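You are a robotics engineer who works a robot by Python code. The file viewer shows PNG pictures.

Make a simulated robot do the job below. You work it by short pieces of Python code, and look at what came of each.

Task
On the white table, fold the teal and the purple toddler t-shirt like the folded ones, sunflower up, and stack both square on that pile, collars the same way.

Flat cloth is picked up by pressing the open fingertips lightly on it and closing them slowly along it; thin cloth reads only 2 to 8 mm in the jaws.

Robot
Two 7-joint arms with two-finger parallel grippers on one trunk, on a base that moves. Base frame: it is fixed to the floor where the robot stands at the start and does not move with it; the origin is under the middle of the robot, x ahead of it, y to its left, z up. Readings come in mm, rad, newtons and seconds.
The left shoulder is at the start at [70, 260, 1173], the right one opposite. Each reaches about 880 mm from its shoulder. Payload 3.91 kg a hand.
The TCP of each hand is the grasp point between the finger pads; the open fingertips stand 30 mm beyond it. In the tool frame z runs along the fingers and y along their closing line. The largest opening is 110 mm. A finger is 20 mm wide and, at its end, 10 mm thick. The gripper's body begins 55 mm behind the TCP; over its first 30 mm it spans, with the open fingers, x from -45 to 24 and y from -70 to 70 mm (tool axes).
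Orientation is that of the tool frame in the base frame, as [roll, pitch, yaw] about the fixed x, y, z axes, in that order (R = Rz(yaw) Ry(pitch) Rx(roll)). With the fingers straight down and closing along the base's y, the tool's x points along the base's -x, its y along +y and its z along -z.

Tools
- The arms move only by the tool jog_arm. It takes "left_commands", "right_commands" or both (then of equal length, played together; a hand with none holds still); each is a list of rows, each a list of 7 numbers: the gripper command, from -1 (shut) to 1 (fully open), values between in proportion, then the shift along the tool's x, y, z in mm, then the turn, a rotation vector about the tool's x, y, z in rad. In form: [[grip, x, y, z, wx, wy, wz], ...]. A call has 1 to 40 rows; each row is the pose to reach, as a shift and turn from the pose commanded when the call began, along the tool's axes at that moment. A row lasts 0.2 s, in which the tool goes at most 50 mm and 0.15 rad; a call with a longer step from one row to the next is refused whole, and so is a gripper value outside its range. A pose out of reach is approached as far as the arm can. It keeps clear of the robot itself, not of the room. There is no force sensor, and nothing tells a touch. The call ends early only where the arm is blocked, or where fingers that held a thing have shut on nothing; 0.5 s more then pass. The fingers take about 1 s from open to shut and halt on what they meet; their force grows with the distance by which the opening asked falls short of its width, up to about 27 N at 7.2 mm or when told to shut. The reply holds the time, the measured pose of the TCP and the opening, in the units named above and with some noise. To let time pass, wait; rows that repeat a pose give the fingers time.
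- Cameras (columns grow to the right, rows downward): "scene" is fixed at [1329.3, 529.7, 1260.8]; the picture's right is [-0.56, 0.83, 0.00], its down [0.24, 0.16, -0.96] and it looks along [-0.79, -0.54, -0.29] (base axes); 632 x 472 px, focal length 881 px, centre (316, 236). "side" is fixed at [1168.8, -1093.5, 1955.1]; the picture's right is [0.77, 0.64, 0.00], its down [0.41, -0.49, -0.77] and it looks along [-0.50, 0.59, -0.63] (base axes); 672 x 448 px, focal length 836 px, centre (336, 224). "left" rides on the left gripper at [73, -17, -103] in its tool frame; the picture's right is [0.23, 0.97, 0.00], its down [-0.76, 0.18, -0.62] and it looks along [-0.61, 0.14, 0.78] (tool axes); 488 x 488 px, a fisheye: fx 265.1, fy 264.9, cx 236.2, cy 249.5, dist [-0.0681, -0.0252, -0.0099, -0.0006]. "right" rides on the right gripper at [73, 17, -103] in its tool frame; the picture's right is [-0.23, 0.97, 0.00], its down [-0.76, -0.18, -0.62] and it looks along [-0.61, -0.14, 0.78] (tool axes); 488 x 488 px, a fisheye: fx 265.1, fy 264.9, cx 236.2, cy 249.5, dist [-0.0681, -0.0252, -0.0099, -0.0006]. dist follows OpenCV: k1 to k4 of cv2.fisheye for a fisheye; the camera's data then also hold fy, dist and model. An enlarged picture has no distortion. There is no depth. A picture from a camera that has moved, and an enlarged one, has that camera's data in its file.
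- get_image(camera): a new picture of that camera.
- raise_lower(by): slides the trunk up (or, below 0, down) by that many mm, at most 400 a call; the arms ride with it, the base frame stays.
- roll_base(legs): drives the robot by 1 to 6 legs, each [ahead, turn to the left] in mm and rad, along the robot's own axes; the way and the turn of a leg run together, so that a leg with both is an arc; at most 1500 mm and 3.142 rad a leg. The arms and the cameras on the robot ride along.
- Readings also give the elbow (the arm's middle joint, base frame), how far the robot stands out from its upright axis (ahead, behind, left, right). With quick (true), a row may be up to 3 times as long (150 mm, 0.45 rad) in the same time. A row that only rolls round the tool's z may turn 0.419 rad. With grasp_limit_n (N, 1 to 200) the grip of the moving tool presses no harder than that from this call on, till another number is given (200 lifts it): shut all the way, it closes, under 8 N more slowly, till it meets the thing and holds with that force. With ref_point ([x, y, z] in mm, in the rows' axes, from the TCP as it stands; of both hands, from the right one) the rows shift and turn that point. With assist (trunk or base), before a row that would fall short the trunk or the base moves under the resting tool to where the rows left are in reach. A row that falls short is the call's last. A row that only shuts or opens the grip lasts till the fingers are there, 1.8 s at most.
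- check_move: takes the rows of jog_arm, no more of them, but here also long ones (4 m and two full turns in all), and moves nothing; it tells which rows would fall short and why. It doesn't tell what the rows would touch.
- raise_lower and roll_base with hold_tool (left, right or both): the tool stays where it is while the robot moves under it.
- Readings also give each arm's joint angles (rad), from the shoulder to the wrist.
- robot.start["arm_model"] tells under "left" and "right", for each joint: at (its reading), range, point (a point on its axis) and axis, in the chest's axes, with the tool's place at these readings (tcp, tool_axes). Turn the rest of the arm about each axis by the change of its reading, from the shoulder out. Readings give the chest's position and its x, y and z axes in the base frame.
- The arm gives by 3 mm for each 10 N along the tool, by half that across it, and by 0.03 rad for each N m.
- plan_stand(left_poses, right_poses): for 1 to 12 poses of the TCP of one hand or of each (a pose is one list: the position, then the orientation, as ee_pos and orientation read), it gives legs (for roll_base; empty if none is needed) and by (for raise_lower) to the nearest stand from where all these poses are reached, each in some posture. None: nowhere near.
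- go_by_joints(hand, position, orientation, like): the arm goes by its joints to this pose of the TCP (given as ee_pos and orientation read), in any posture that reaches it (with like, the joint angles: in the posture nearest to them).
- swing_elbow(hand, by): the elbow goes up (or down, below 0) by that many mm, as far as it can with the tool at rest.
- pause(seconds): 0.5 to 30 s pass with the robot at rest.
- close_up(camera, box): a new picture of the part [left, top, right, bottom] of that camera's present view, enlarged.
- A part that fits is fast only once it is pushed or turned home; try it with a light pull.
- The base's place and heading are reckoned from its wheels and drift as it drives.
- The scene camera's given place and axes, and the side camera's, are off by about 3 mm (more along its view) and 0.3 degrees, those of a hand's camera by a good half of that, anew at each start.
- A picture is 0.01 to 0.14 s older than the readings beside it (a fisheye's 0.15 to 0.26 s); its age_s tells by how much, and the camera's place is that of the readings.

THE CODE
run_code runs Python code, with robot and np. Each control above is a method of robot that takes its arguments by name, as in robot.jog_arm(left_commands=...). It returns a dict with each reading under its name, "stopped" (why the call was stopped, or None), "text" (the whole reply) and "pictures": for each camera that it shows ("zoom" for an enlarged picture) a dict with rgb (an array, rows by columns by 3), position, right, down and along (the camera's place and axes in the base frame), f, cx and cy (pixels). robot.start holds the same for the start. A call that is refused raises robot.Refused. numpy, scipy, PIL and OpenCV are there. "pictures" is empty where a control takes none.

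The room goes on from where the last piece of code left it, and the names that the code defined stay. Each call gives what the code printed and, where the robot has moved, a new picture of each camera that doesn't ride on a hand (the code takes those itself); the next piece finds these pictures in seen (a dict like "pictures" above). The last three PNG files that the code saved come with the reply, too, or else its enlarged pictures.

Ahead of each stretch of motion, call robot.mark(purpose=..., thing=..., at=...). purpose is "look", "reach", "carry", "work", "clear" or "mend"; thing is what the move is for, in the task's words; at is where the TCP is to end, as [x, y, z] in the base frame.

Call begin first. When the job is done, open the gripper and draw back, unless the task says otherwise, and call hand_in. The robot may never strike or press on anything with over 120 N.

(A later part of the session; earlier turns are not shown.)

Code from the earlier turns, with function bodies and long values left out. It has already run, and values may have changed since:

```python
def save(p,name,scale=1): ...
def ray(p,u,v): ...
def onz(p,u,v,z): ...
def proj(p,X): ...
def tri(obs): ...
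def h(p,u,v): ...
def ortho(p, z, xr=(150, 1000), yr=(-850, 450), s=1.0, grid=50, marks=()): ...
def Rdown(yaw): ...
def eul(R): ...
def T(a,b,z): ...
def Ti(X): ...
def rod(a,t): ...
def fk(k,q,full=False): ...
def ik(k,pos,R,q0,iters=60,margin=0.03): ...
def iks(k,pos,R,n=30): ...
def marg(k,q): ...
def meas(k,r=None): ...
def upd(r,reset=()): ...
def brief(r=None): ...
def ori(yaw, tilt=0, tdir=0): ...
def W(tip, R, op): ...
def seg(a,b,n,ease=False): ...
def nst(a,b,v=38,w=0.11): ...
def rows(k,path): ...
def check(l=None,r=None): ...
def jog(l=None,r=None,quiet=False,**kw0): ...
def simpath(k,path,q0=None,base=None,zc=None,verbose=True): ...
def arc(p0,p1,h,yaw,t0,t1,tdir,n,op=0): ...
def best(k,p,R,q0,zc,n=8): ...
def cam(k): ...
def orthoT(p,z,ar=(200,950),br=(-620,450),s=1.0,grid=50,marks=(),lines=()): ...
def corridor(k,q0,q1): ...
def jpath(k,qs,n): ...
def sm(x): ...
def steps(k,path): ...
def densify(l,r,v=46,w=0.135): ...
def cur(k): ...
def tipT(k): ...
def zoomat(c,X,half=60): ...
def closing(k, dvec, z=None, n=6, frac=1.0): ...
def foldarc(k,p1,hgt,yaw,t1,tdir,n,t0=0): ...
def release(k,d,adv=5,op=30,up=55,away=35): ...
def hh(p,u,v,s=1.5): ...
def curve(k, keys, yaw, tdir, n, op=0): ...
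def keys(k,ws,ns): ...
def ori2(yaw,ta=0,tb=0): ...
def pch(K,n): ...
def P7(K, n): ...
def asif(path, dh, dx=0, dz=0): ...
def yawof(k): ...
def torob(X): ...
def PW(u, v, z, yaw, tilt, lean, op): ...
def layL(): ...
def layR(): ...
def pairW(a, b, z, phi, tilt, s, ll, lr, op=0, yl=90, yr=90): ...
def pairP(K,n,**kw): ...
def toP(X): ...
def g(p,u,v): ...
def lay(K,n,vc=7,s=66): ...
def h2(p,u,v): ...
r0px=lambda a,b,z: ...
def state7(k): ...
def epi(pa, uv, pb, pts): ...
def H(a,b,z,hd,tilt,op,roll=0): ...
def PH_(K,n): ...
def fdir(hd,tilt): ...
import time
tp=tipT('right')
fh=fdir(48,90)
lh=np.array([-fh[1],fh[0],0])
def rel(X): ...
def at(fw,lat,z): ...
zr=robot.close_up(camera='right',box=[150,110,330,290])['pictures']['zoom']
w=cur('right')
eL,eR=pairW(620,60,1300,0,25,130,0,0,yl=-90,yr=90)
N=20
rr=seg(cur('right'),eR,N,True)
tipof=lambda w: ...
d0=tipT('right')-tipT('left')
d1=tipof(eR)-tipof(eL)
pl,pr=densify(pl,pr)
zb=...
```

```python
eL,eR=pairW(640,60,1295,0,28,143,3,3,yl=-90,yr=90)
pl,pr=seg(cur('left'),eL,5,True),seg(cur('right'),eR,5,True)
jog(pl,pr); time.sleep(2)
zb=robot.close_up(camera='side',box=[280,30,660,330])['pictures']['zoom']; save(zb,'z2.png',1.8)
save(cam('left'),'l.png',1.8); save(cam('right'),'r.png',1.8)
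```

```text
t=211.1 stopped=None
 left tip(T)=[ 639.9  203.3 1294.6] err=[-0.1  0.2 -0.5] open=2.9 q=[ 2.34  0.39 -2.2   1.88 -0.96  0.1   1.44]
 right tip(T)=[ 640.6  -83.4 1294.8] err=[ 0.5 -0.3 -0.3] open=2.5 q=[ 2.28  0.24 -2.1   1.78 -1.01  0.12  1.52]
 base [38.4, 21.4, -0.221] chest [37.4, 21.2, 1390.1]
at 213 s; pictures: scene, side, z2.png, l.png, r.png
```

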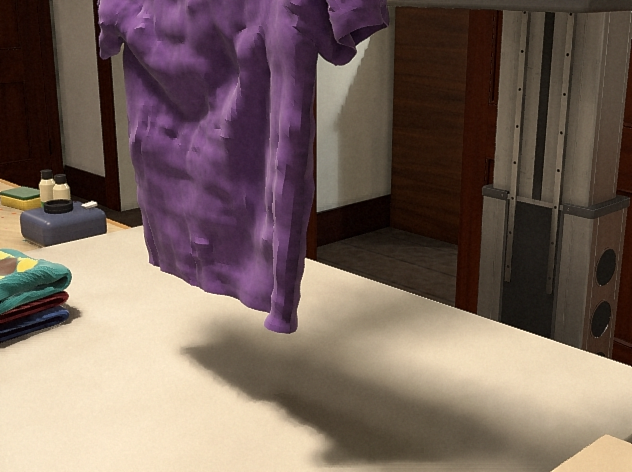

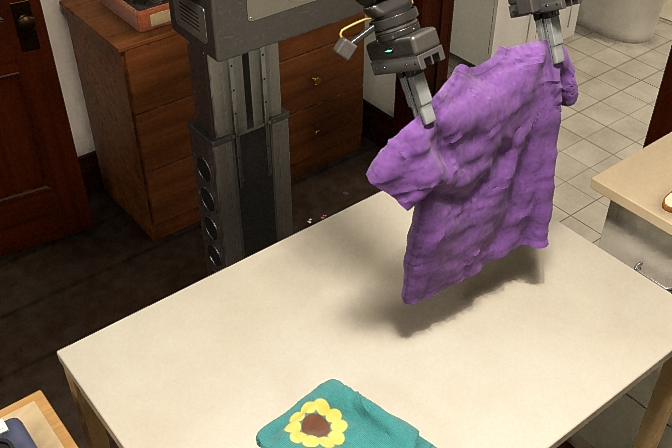

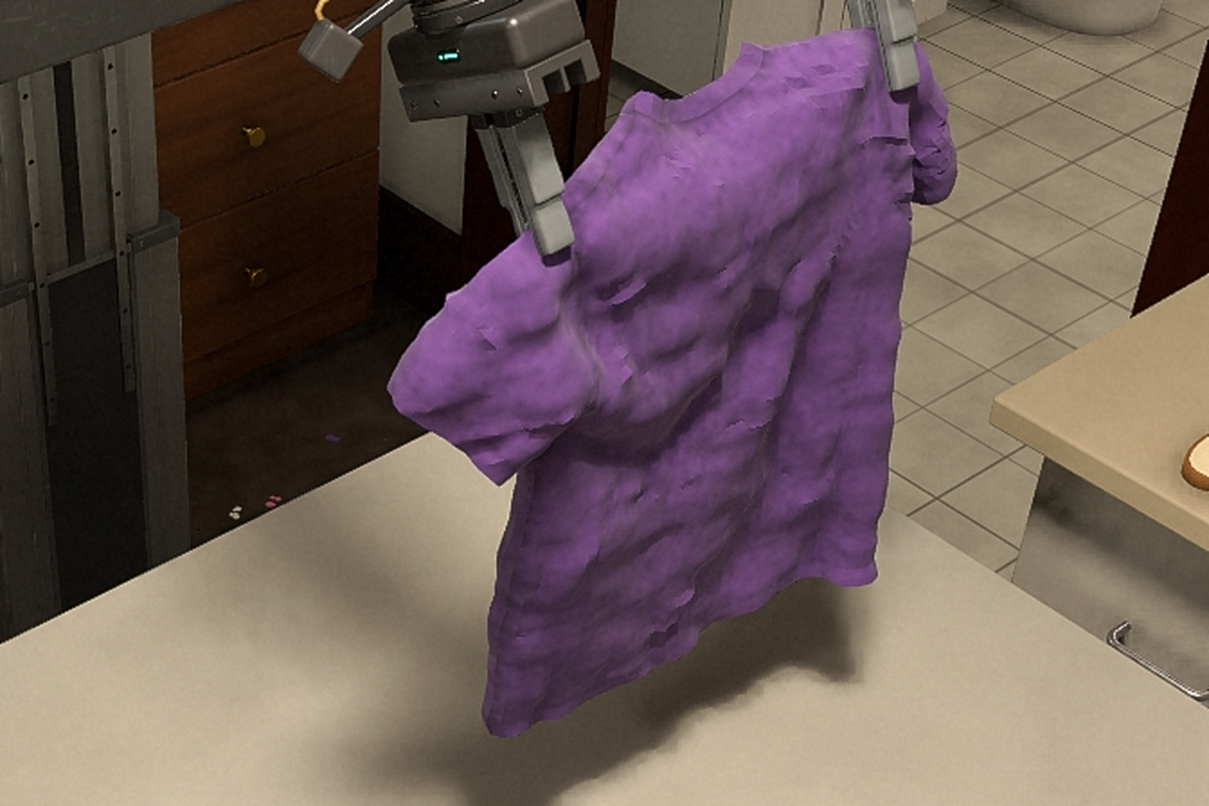

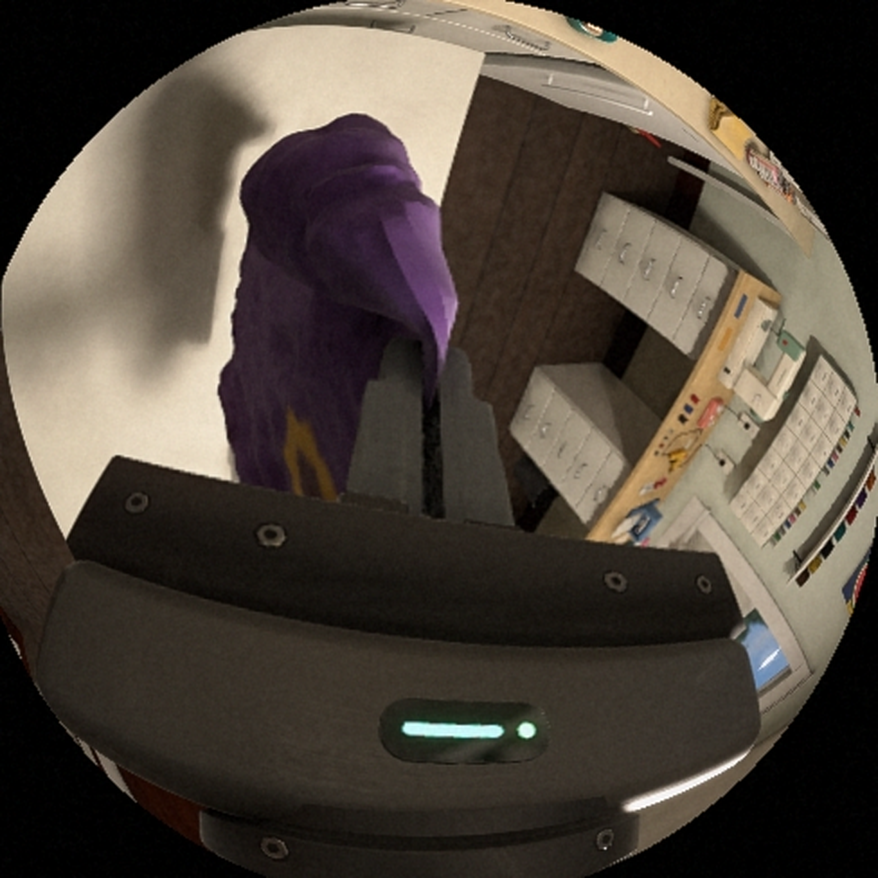

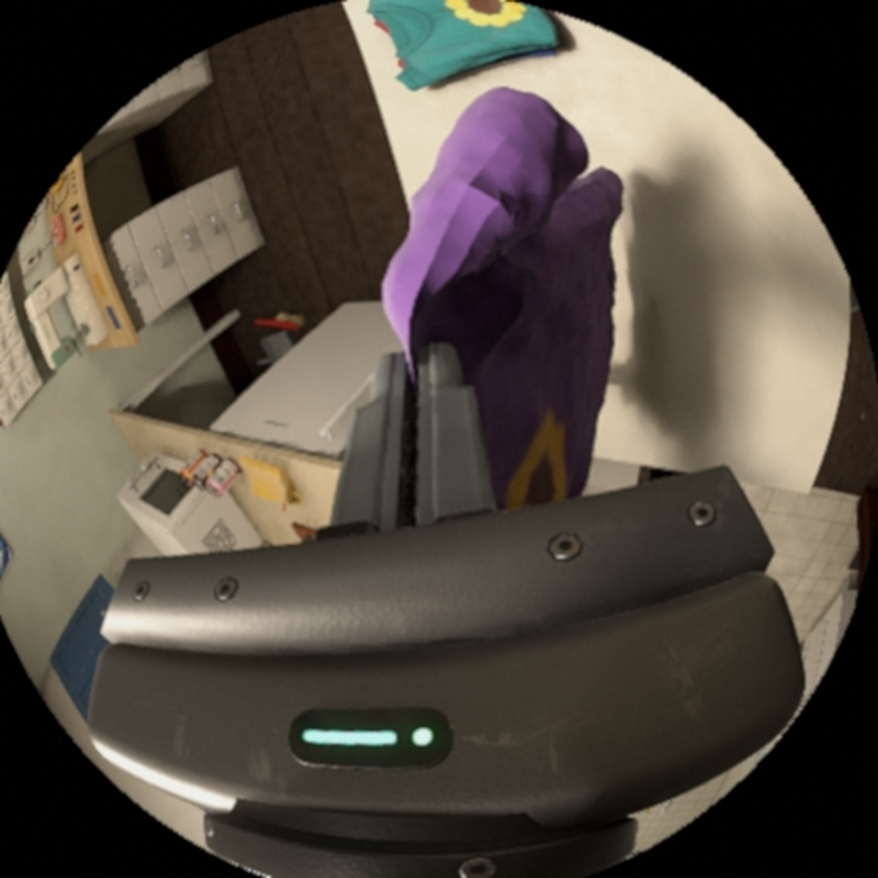

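```python
K=[(640,60,1295,0,28,143,3,3),(770,55,1275,0,48,144,2,2),(858,50,1225,0,60,144,0,0),(835,50,1180,0,60,144,0,0),(770,50,1135,0,58,144,0,0),(660,50,1052,0,52,144,0,0),(545,50,955,0,45,144,0,0),(455,50,878,0,40,144,0,0)]
pl,pr=pairP(K,34,yl=-90,yr=90); l4,r4=pairP([K[-1],(395,50,822,0,36,144,0,0)],3,yl=-90,yr=90)
pl,pr=densify(pl,pr); print(len(pl))
if 'every row' in check(pl[-36:]+l4,pr[-36:]+r4):
    robot.mark(purpose='carry',thing='purple t-shirt',at=[float(x) for x in r4[-1][0]])
    jog(pl,pr)
    za=robot.close_up(camera='scene',box=[60,130,600,472])['pictures']['zoom']; save(za,'z3.png',1.9)
    save(cam('left'),'l.png',1.6); save(cam('right'),'r.png',1.6)
```

```text
34
every row is in reach
t=219.9 stopped=None
 left tip(T)=[455.3 195.  877.6] err=[ 0.5  0.9 -0.4] open=2.9 q=[ 1.24  0.   -2.52  1.99 -1.46 -1.26  2.48]
 right tip(T)=[455.7 -93.3 878.2] err=[0.7 0.5 0.2] open=2.5 q=[ 1.25 -0.12 -2.49  1.92 -1.46 -1.16  2.48]
 base [38.3, 21.4, -0.221] chest [37.7, 21.8, 1390.2]
at 221 s; pictures: scene, side, z3.png, l.png, r.png
```

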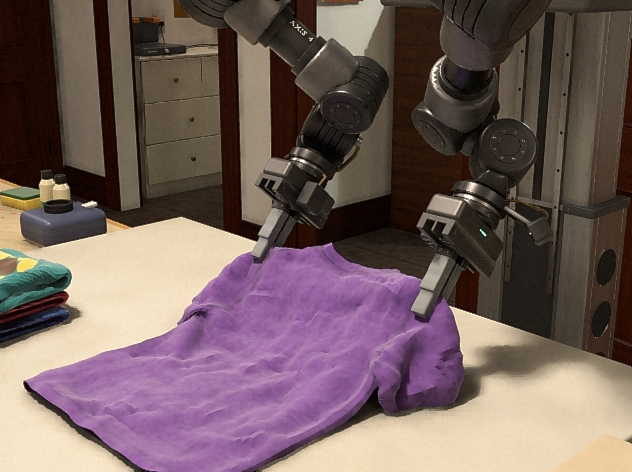

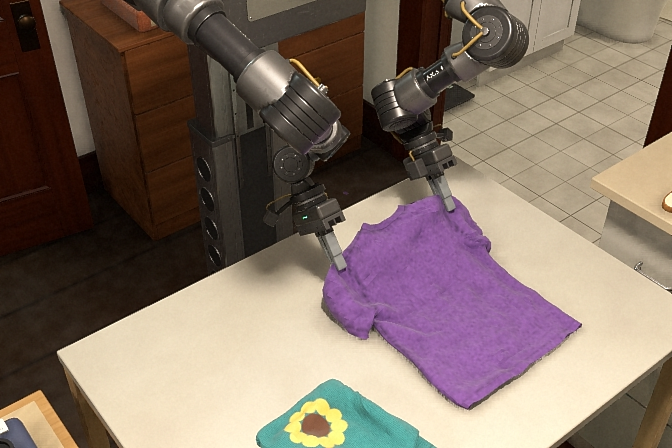

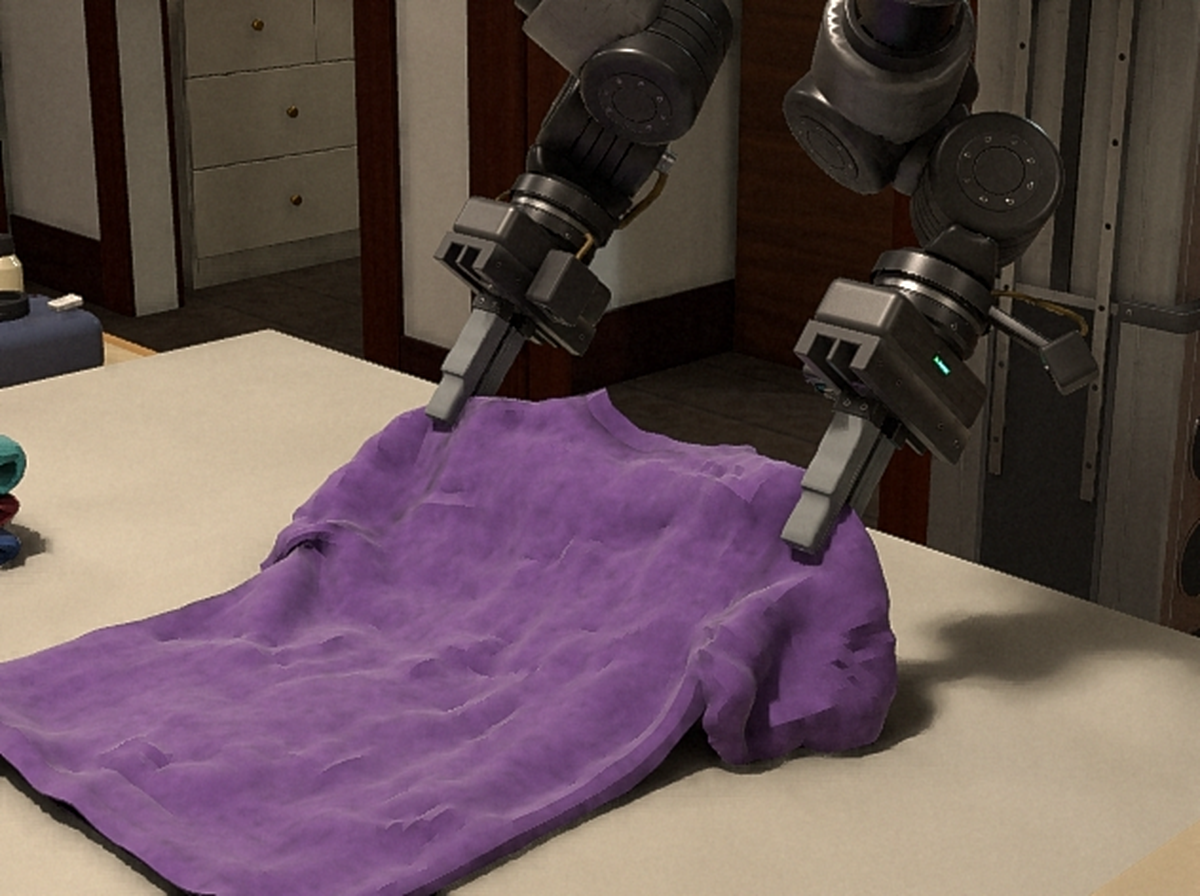

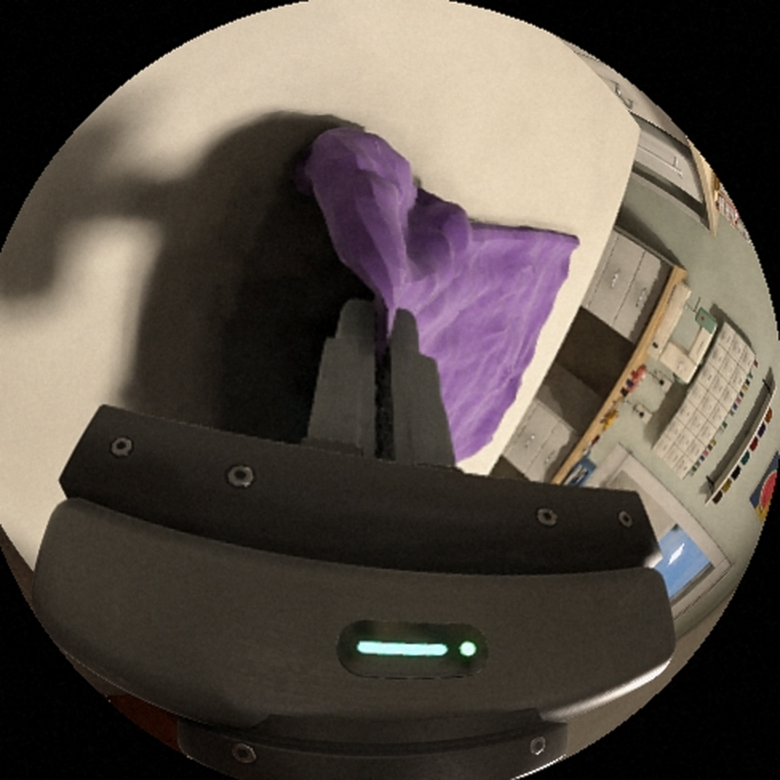

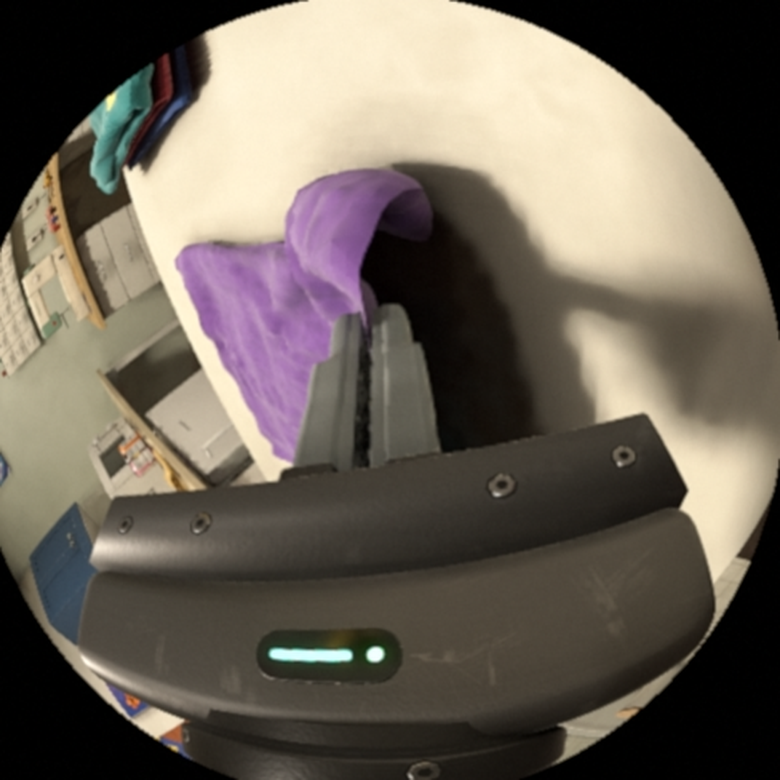

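```python
za=robot.close_up(camera='scene',box=[350,290,500,430])['pictures']['zoom']; save(za,'z1.png',1.7)
zb=robot.close_up(camera='side',box=[290,250,420,350])['pictures']['zoom']; save(zb,'z2.png',1.7)
zr=robot.close_up(camera='right',box=[170,90,290,210])['pictures']['zoom']; save(zr,'z3.png',1.7)
```

```text
at 221 s; pictures: z1.png, z2.png, z3.png
```

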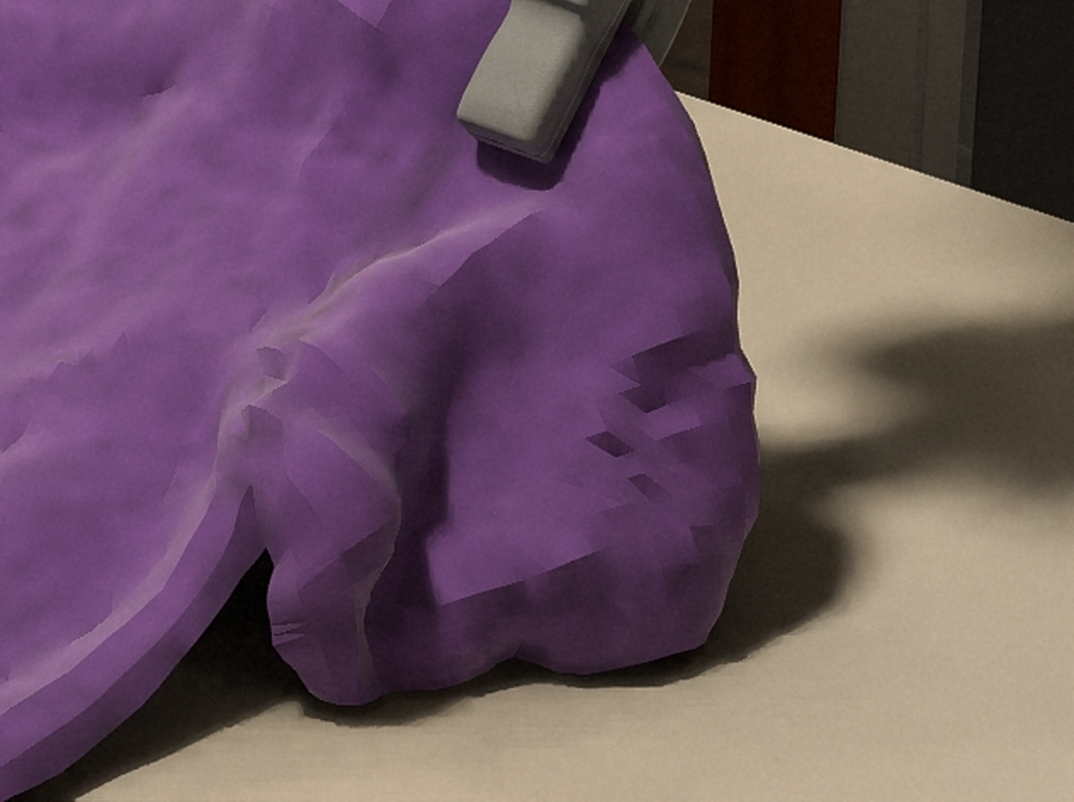

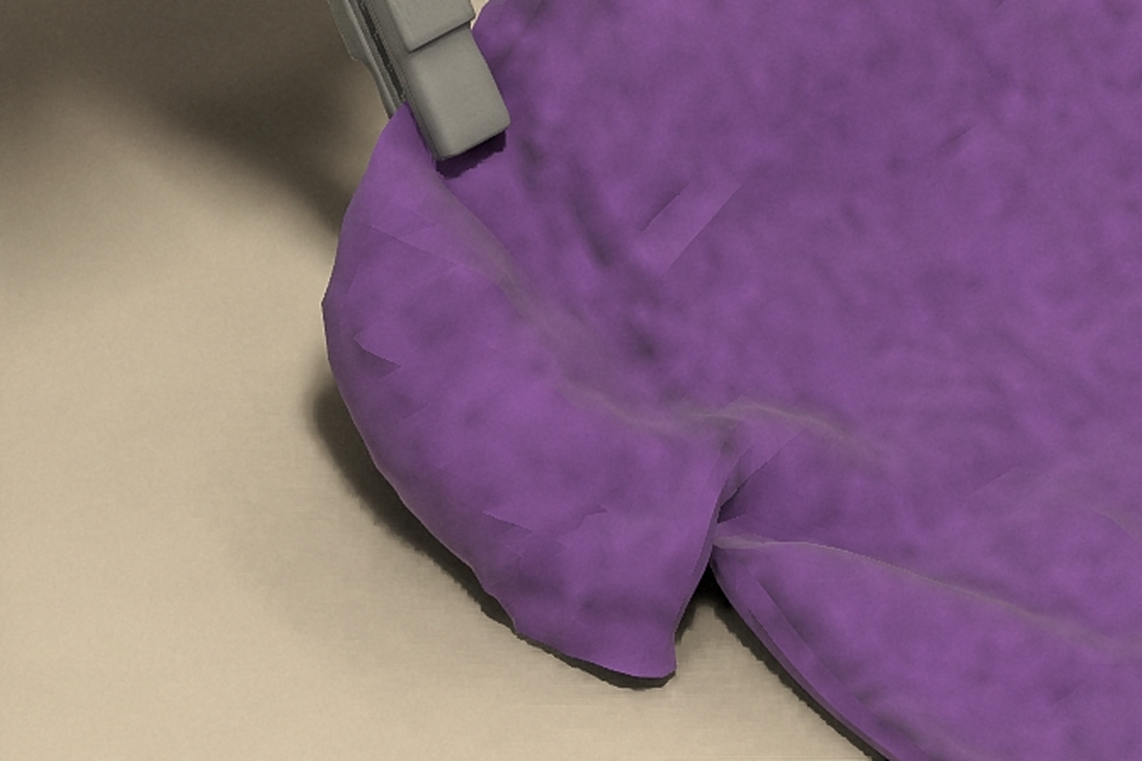

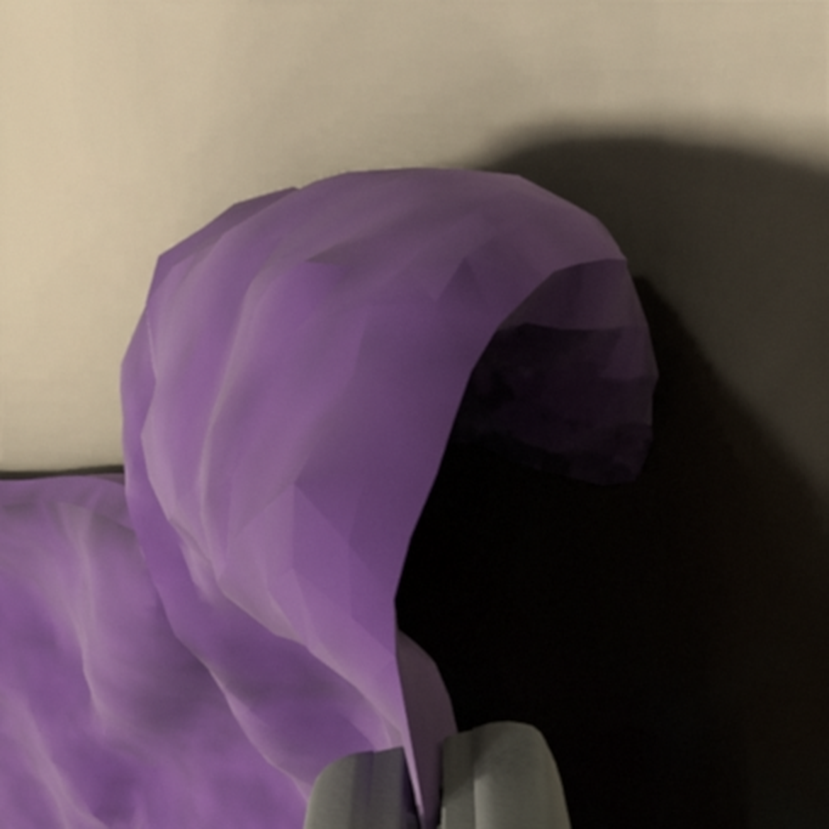

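```python
print([Ti(onz(seen['side'],u,v,805)).round(0) for u,v in ((582,324),(468,408))])
K=[(455,50,878,0,40,144,0,0),(420,50,845,0,38,144,0,0),(388,50,818,0,35,145,0,0)]
pl,pr=pairP(K,7,yl=-90,yr=90)
def pp(v,op): return pairW(*v,op=op,yl=-90,yr=90)
rel_=[pp((394,50,826,0,35,145,0,0),26),pp((392,50,826,0,33,145,0,0),26),pp((352,50,830,0,24,145,0,0),26),pp((335,50,875,0,12,152,0,0),30),pp((380,50,950,0,0,175,0,0),36)]
l2_=[];r2_=[];pv_=(pl[-1],pr[-1])
for w,n in zip(rel_,(2,1,3,3,4)): l2_+=seg(pv_[0],w[0],n); r2_+=seg(pv_[1],w[1],n); pv_=w
if 'every row' in check(pl+l2_,pr+r2_):
    jog(pl,pr)
    za=robot.close_up(camera='scene',box=[60,200,560,472])['pictures']['zoom']; save(za,'z3.png',1.9)
    orthoT(cam('side'),806,(260,900),(-250,380),1.6).save('o1.png')
```

```text
[array([789., 222., 805.]), array([796., -89., 805.])]
every row is in reach
t=222.6 stopped=None
 left tip(T)=[387.7 194.9 817.9] err=[-0.2 -0.1 -0.1] open=2.9 q=[ 1.07  0.   -2.53  1.91 -1.39 -1.3   2.4 ]
 right tip(T)=[388.1 -95.  817.9] err=[ 0.1  0.  -0.2] open=2.5 q=[ 1.08 -0.14 -2.54  1.84 -1.42 -1.2   2.46]
 base [38.4, 21.4, -0.221] chest [37.2, 20.8, 1390.1]
at 223 s; pictures: scene, side, z3.png, o1.png
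```

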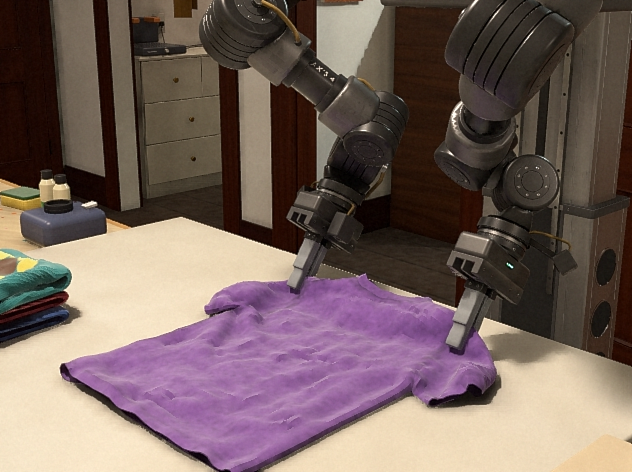

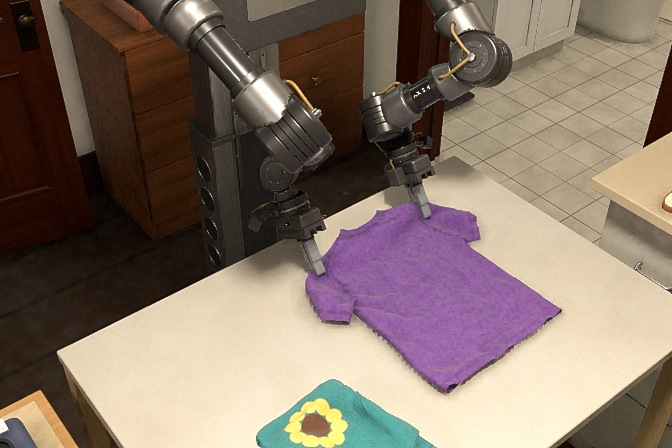

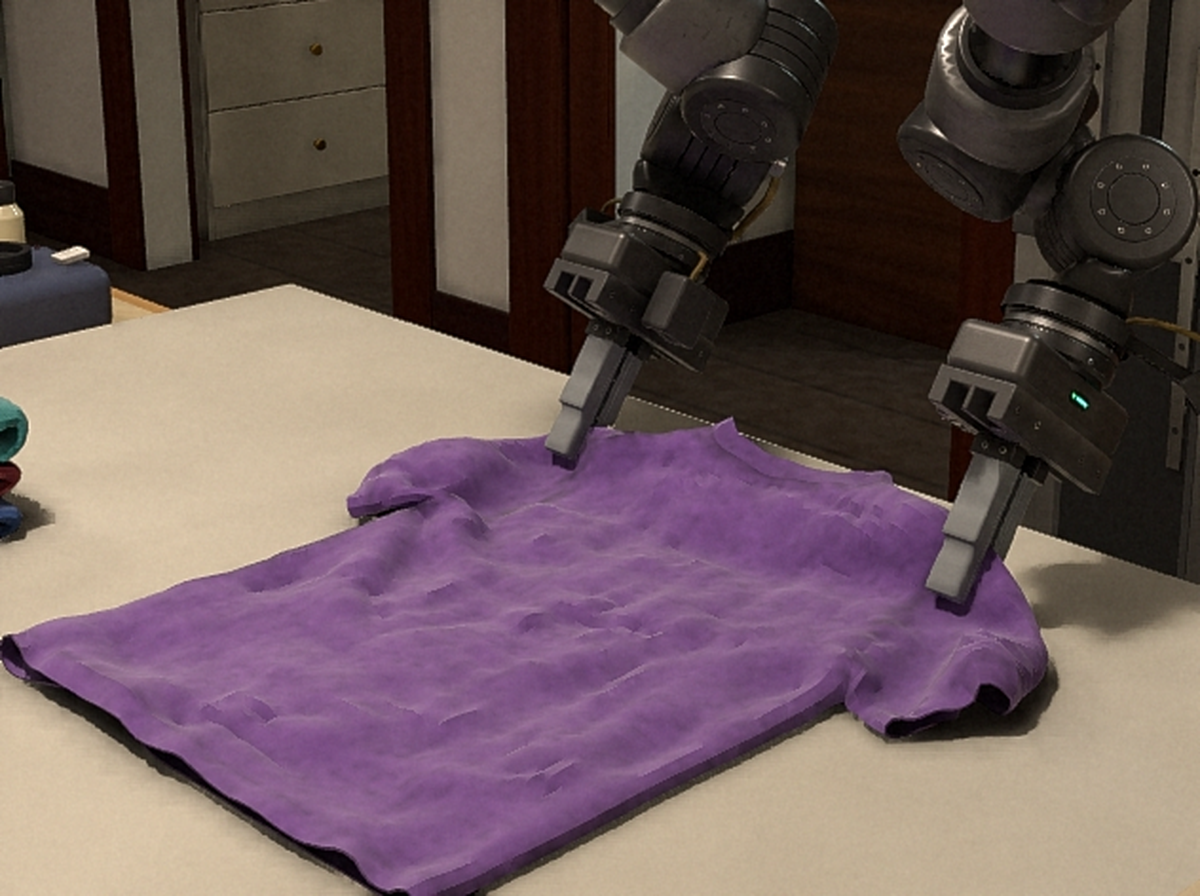

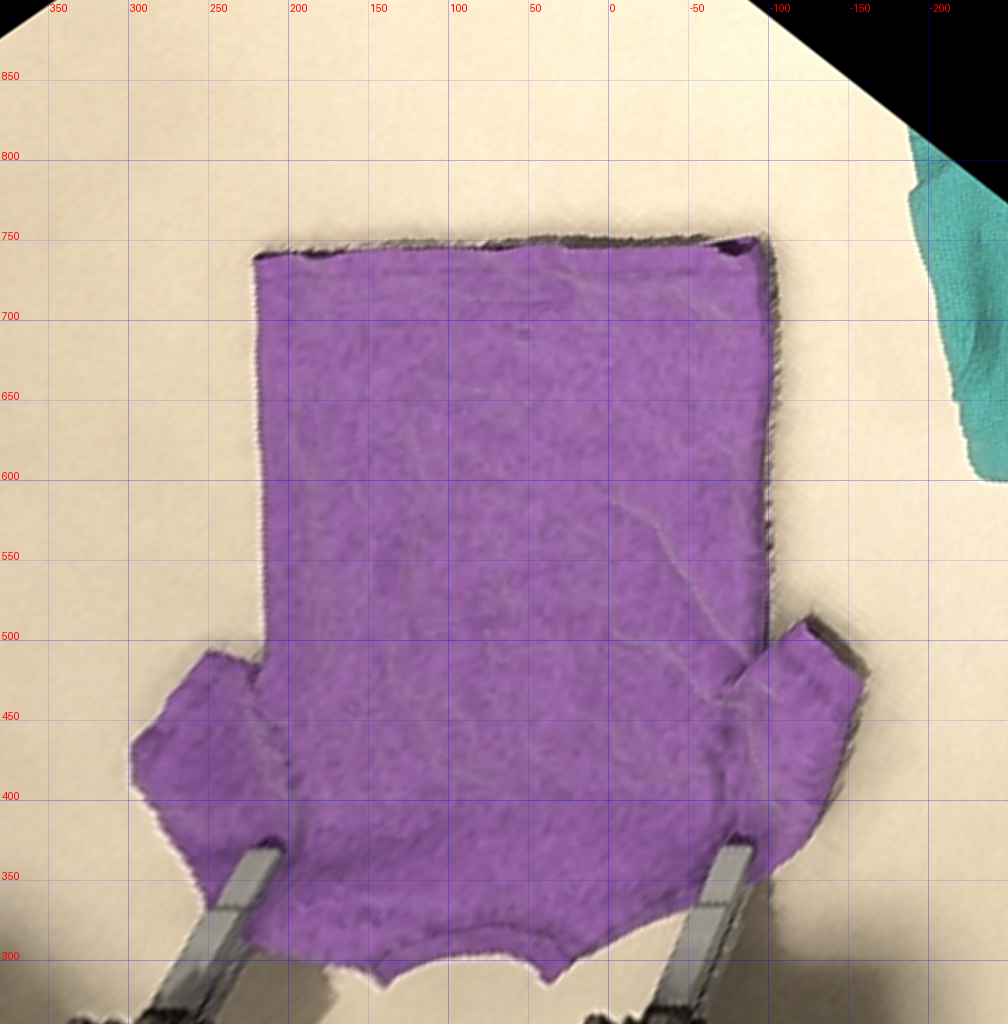

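```python
robot.mark(purpose='clear',thing='purple t-shirt',at=[float(x) for x in r2_[-1][0]])
jog(*densify(l2_,r2_))
Lb=cam('left');Rb=cam('right')
za=robot.close_up(camera='scene',box=[60,200,560,472])['pictures']['zoom']; save(za,'z3.png',1.9)
orthoT(Lb,806,(260,800),(-50,380),1.8,grid=25).save('o1.png');orthoT(Rb,806,(260,800),(-250,180),1.8,grid=25).save('o2.png')
```

```text
t=226.5 stopped=None
 left tip(T)=[380.  225.6 949.9] err=[ 0.   0.5 -0.1] open=35.9 q=[ 1.48  0.45 -2.12  2.24 -1.14 -0.42  1.73]
 right tip(T)=[ 380.2 -123.9  950.1] err=[0.5 1.  0.1] open=34.5 q=[ 1.51  0.28 -2.14  2.18 -1.1  -0.37  1.82]
 base [38.3, 21.4, -0.221] chest [37.4, 21.2, 1389.7]
at 227 s; pictures: scene, side, z3.png, o1.png, o2.png
```

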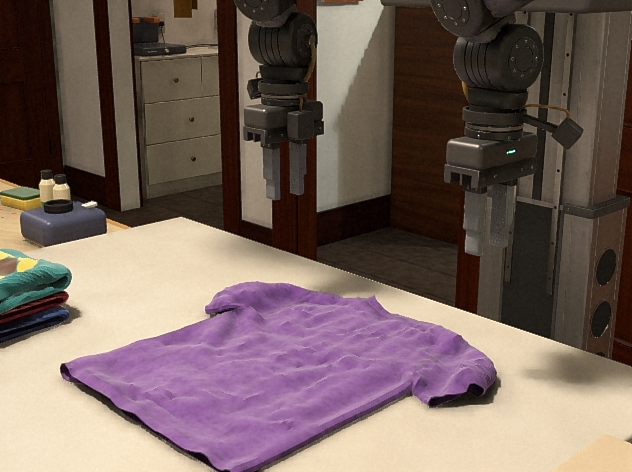

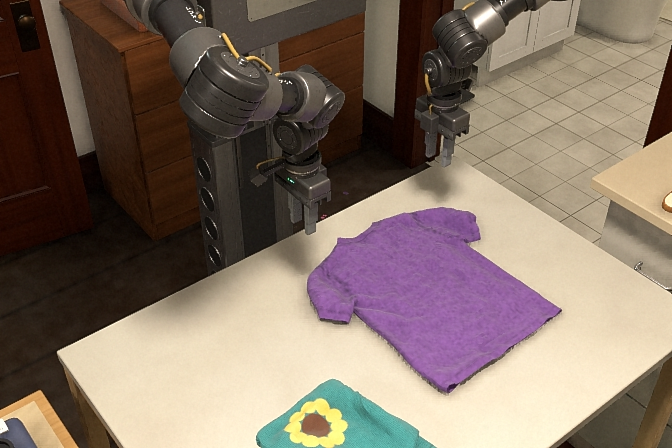

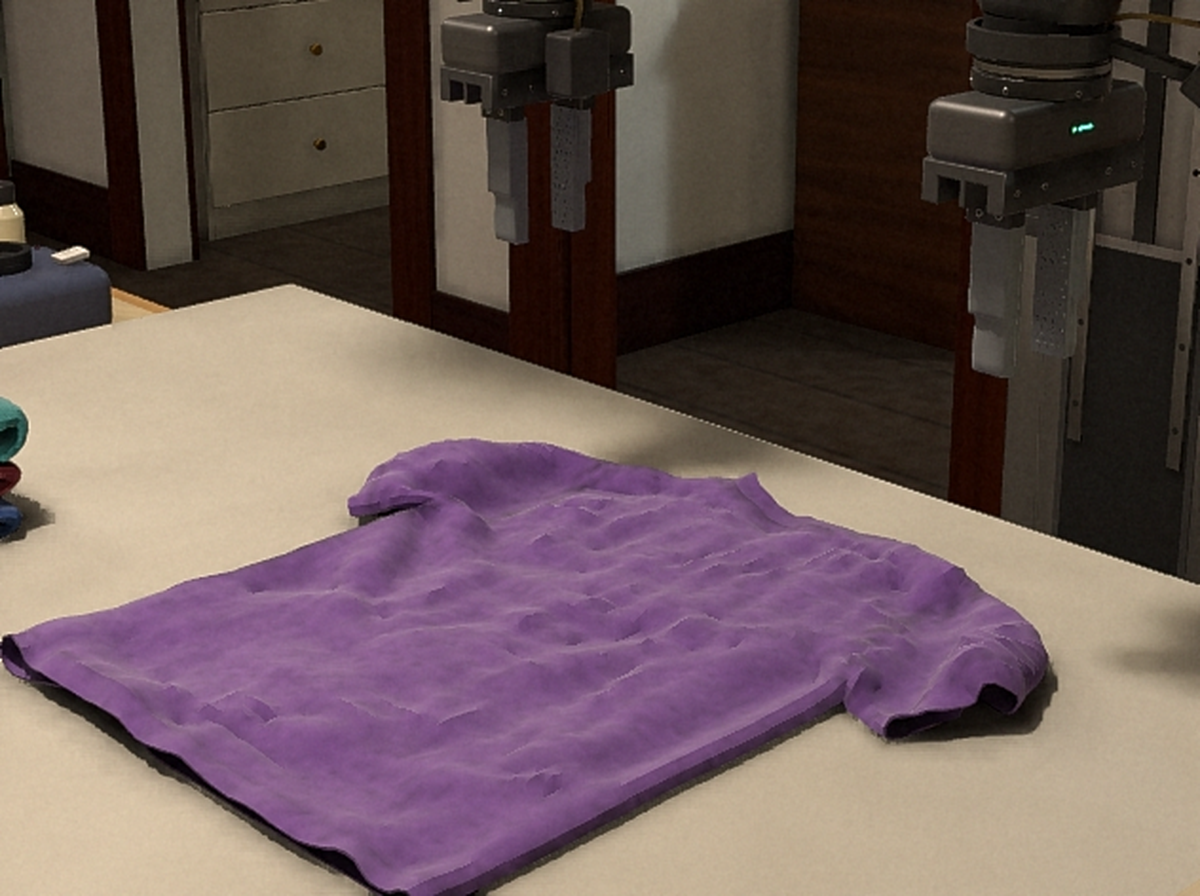

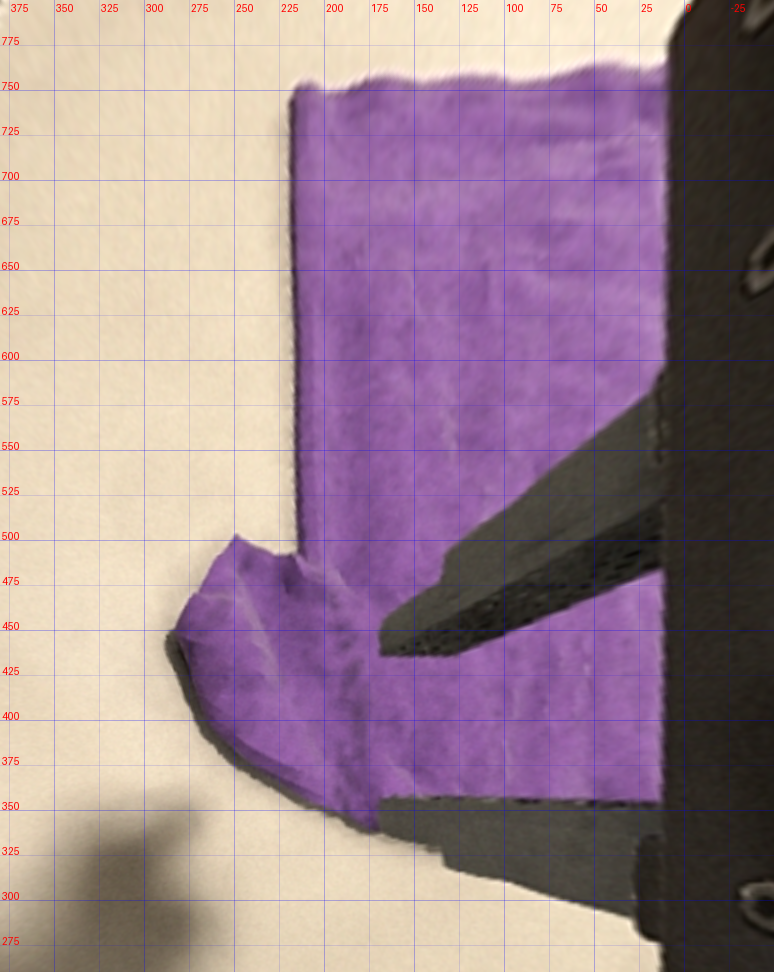

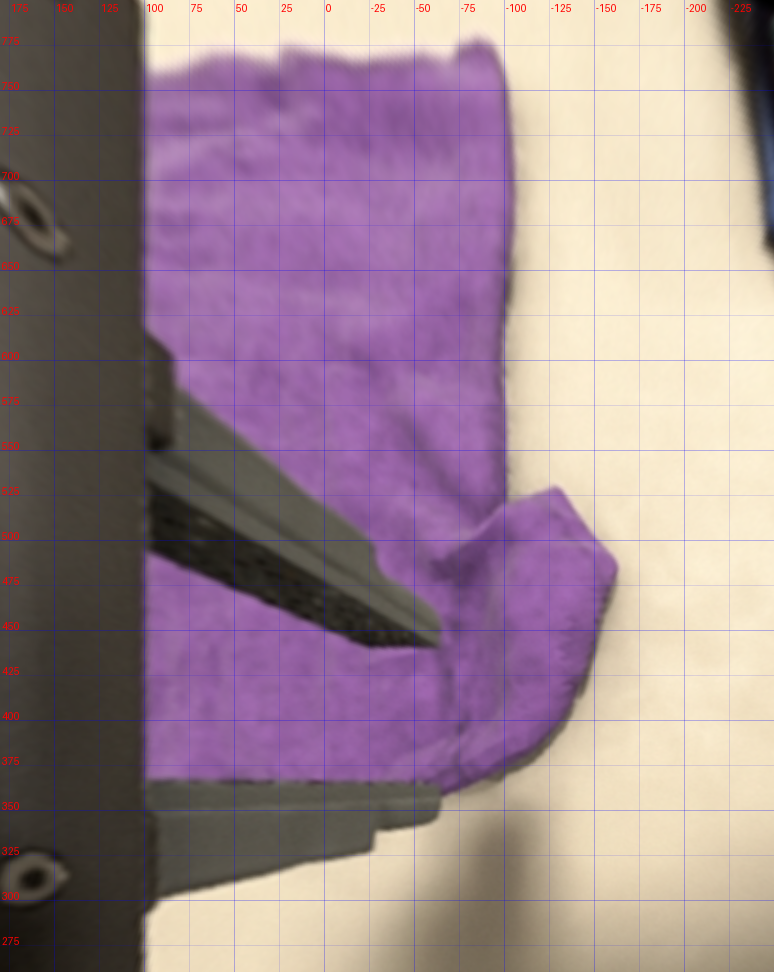

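```python
zb=robot.close_up(camera='side',box=[285,190,585,400])['pictures']['zoom']; save(zb,'z2.png',2)
orthoT(zb,808,(270,800),(-220,340),2.1,grid=25).save('o1.png')
za=robot.close_up(camera='scene',box=[190,270,510,420])['pictures']['zoom']; save(za,'z3.png',2)
```

```text
at 227 s; pictures: z2.png, o1.png, z3.png
```

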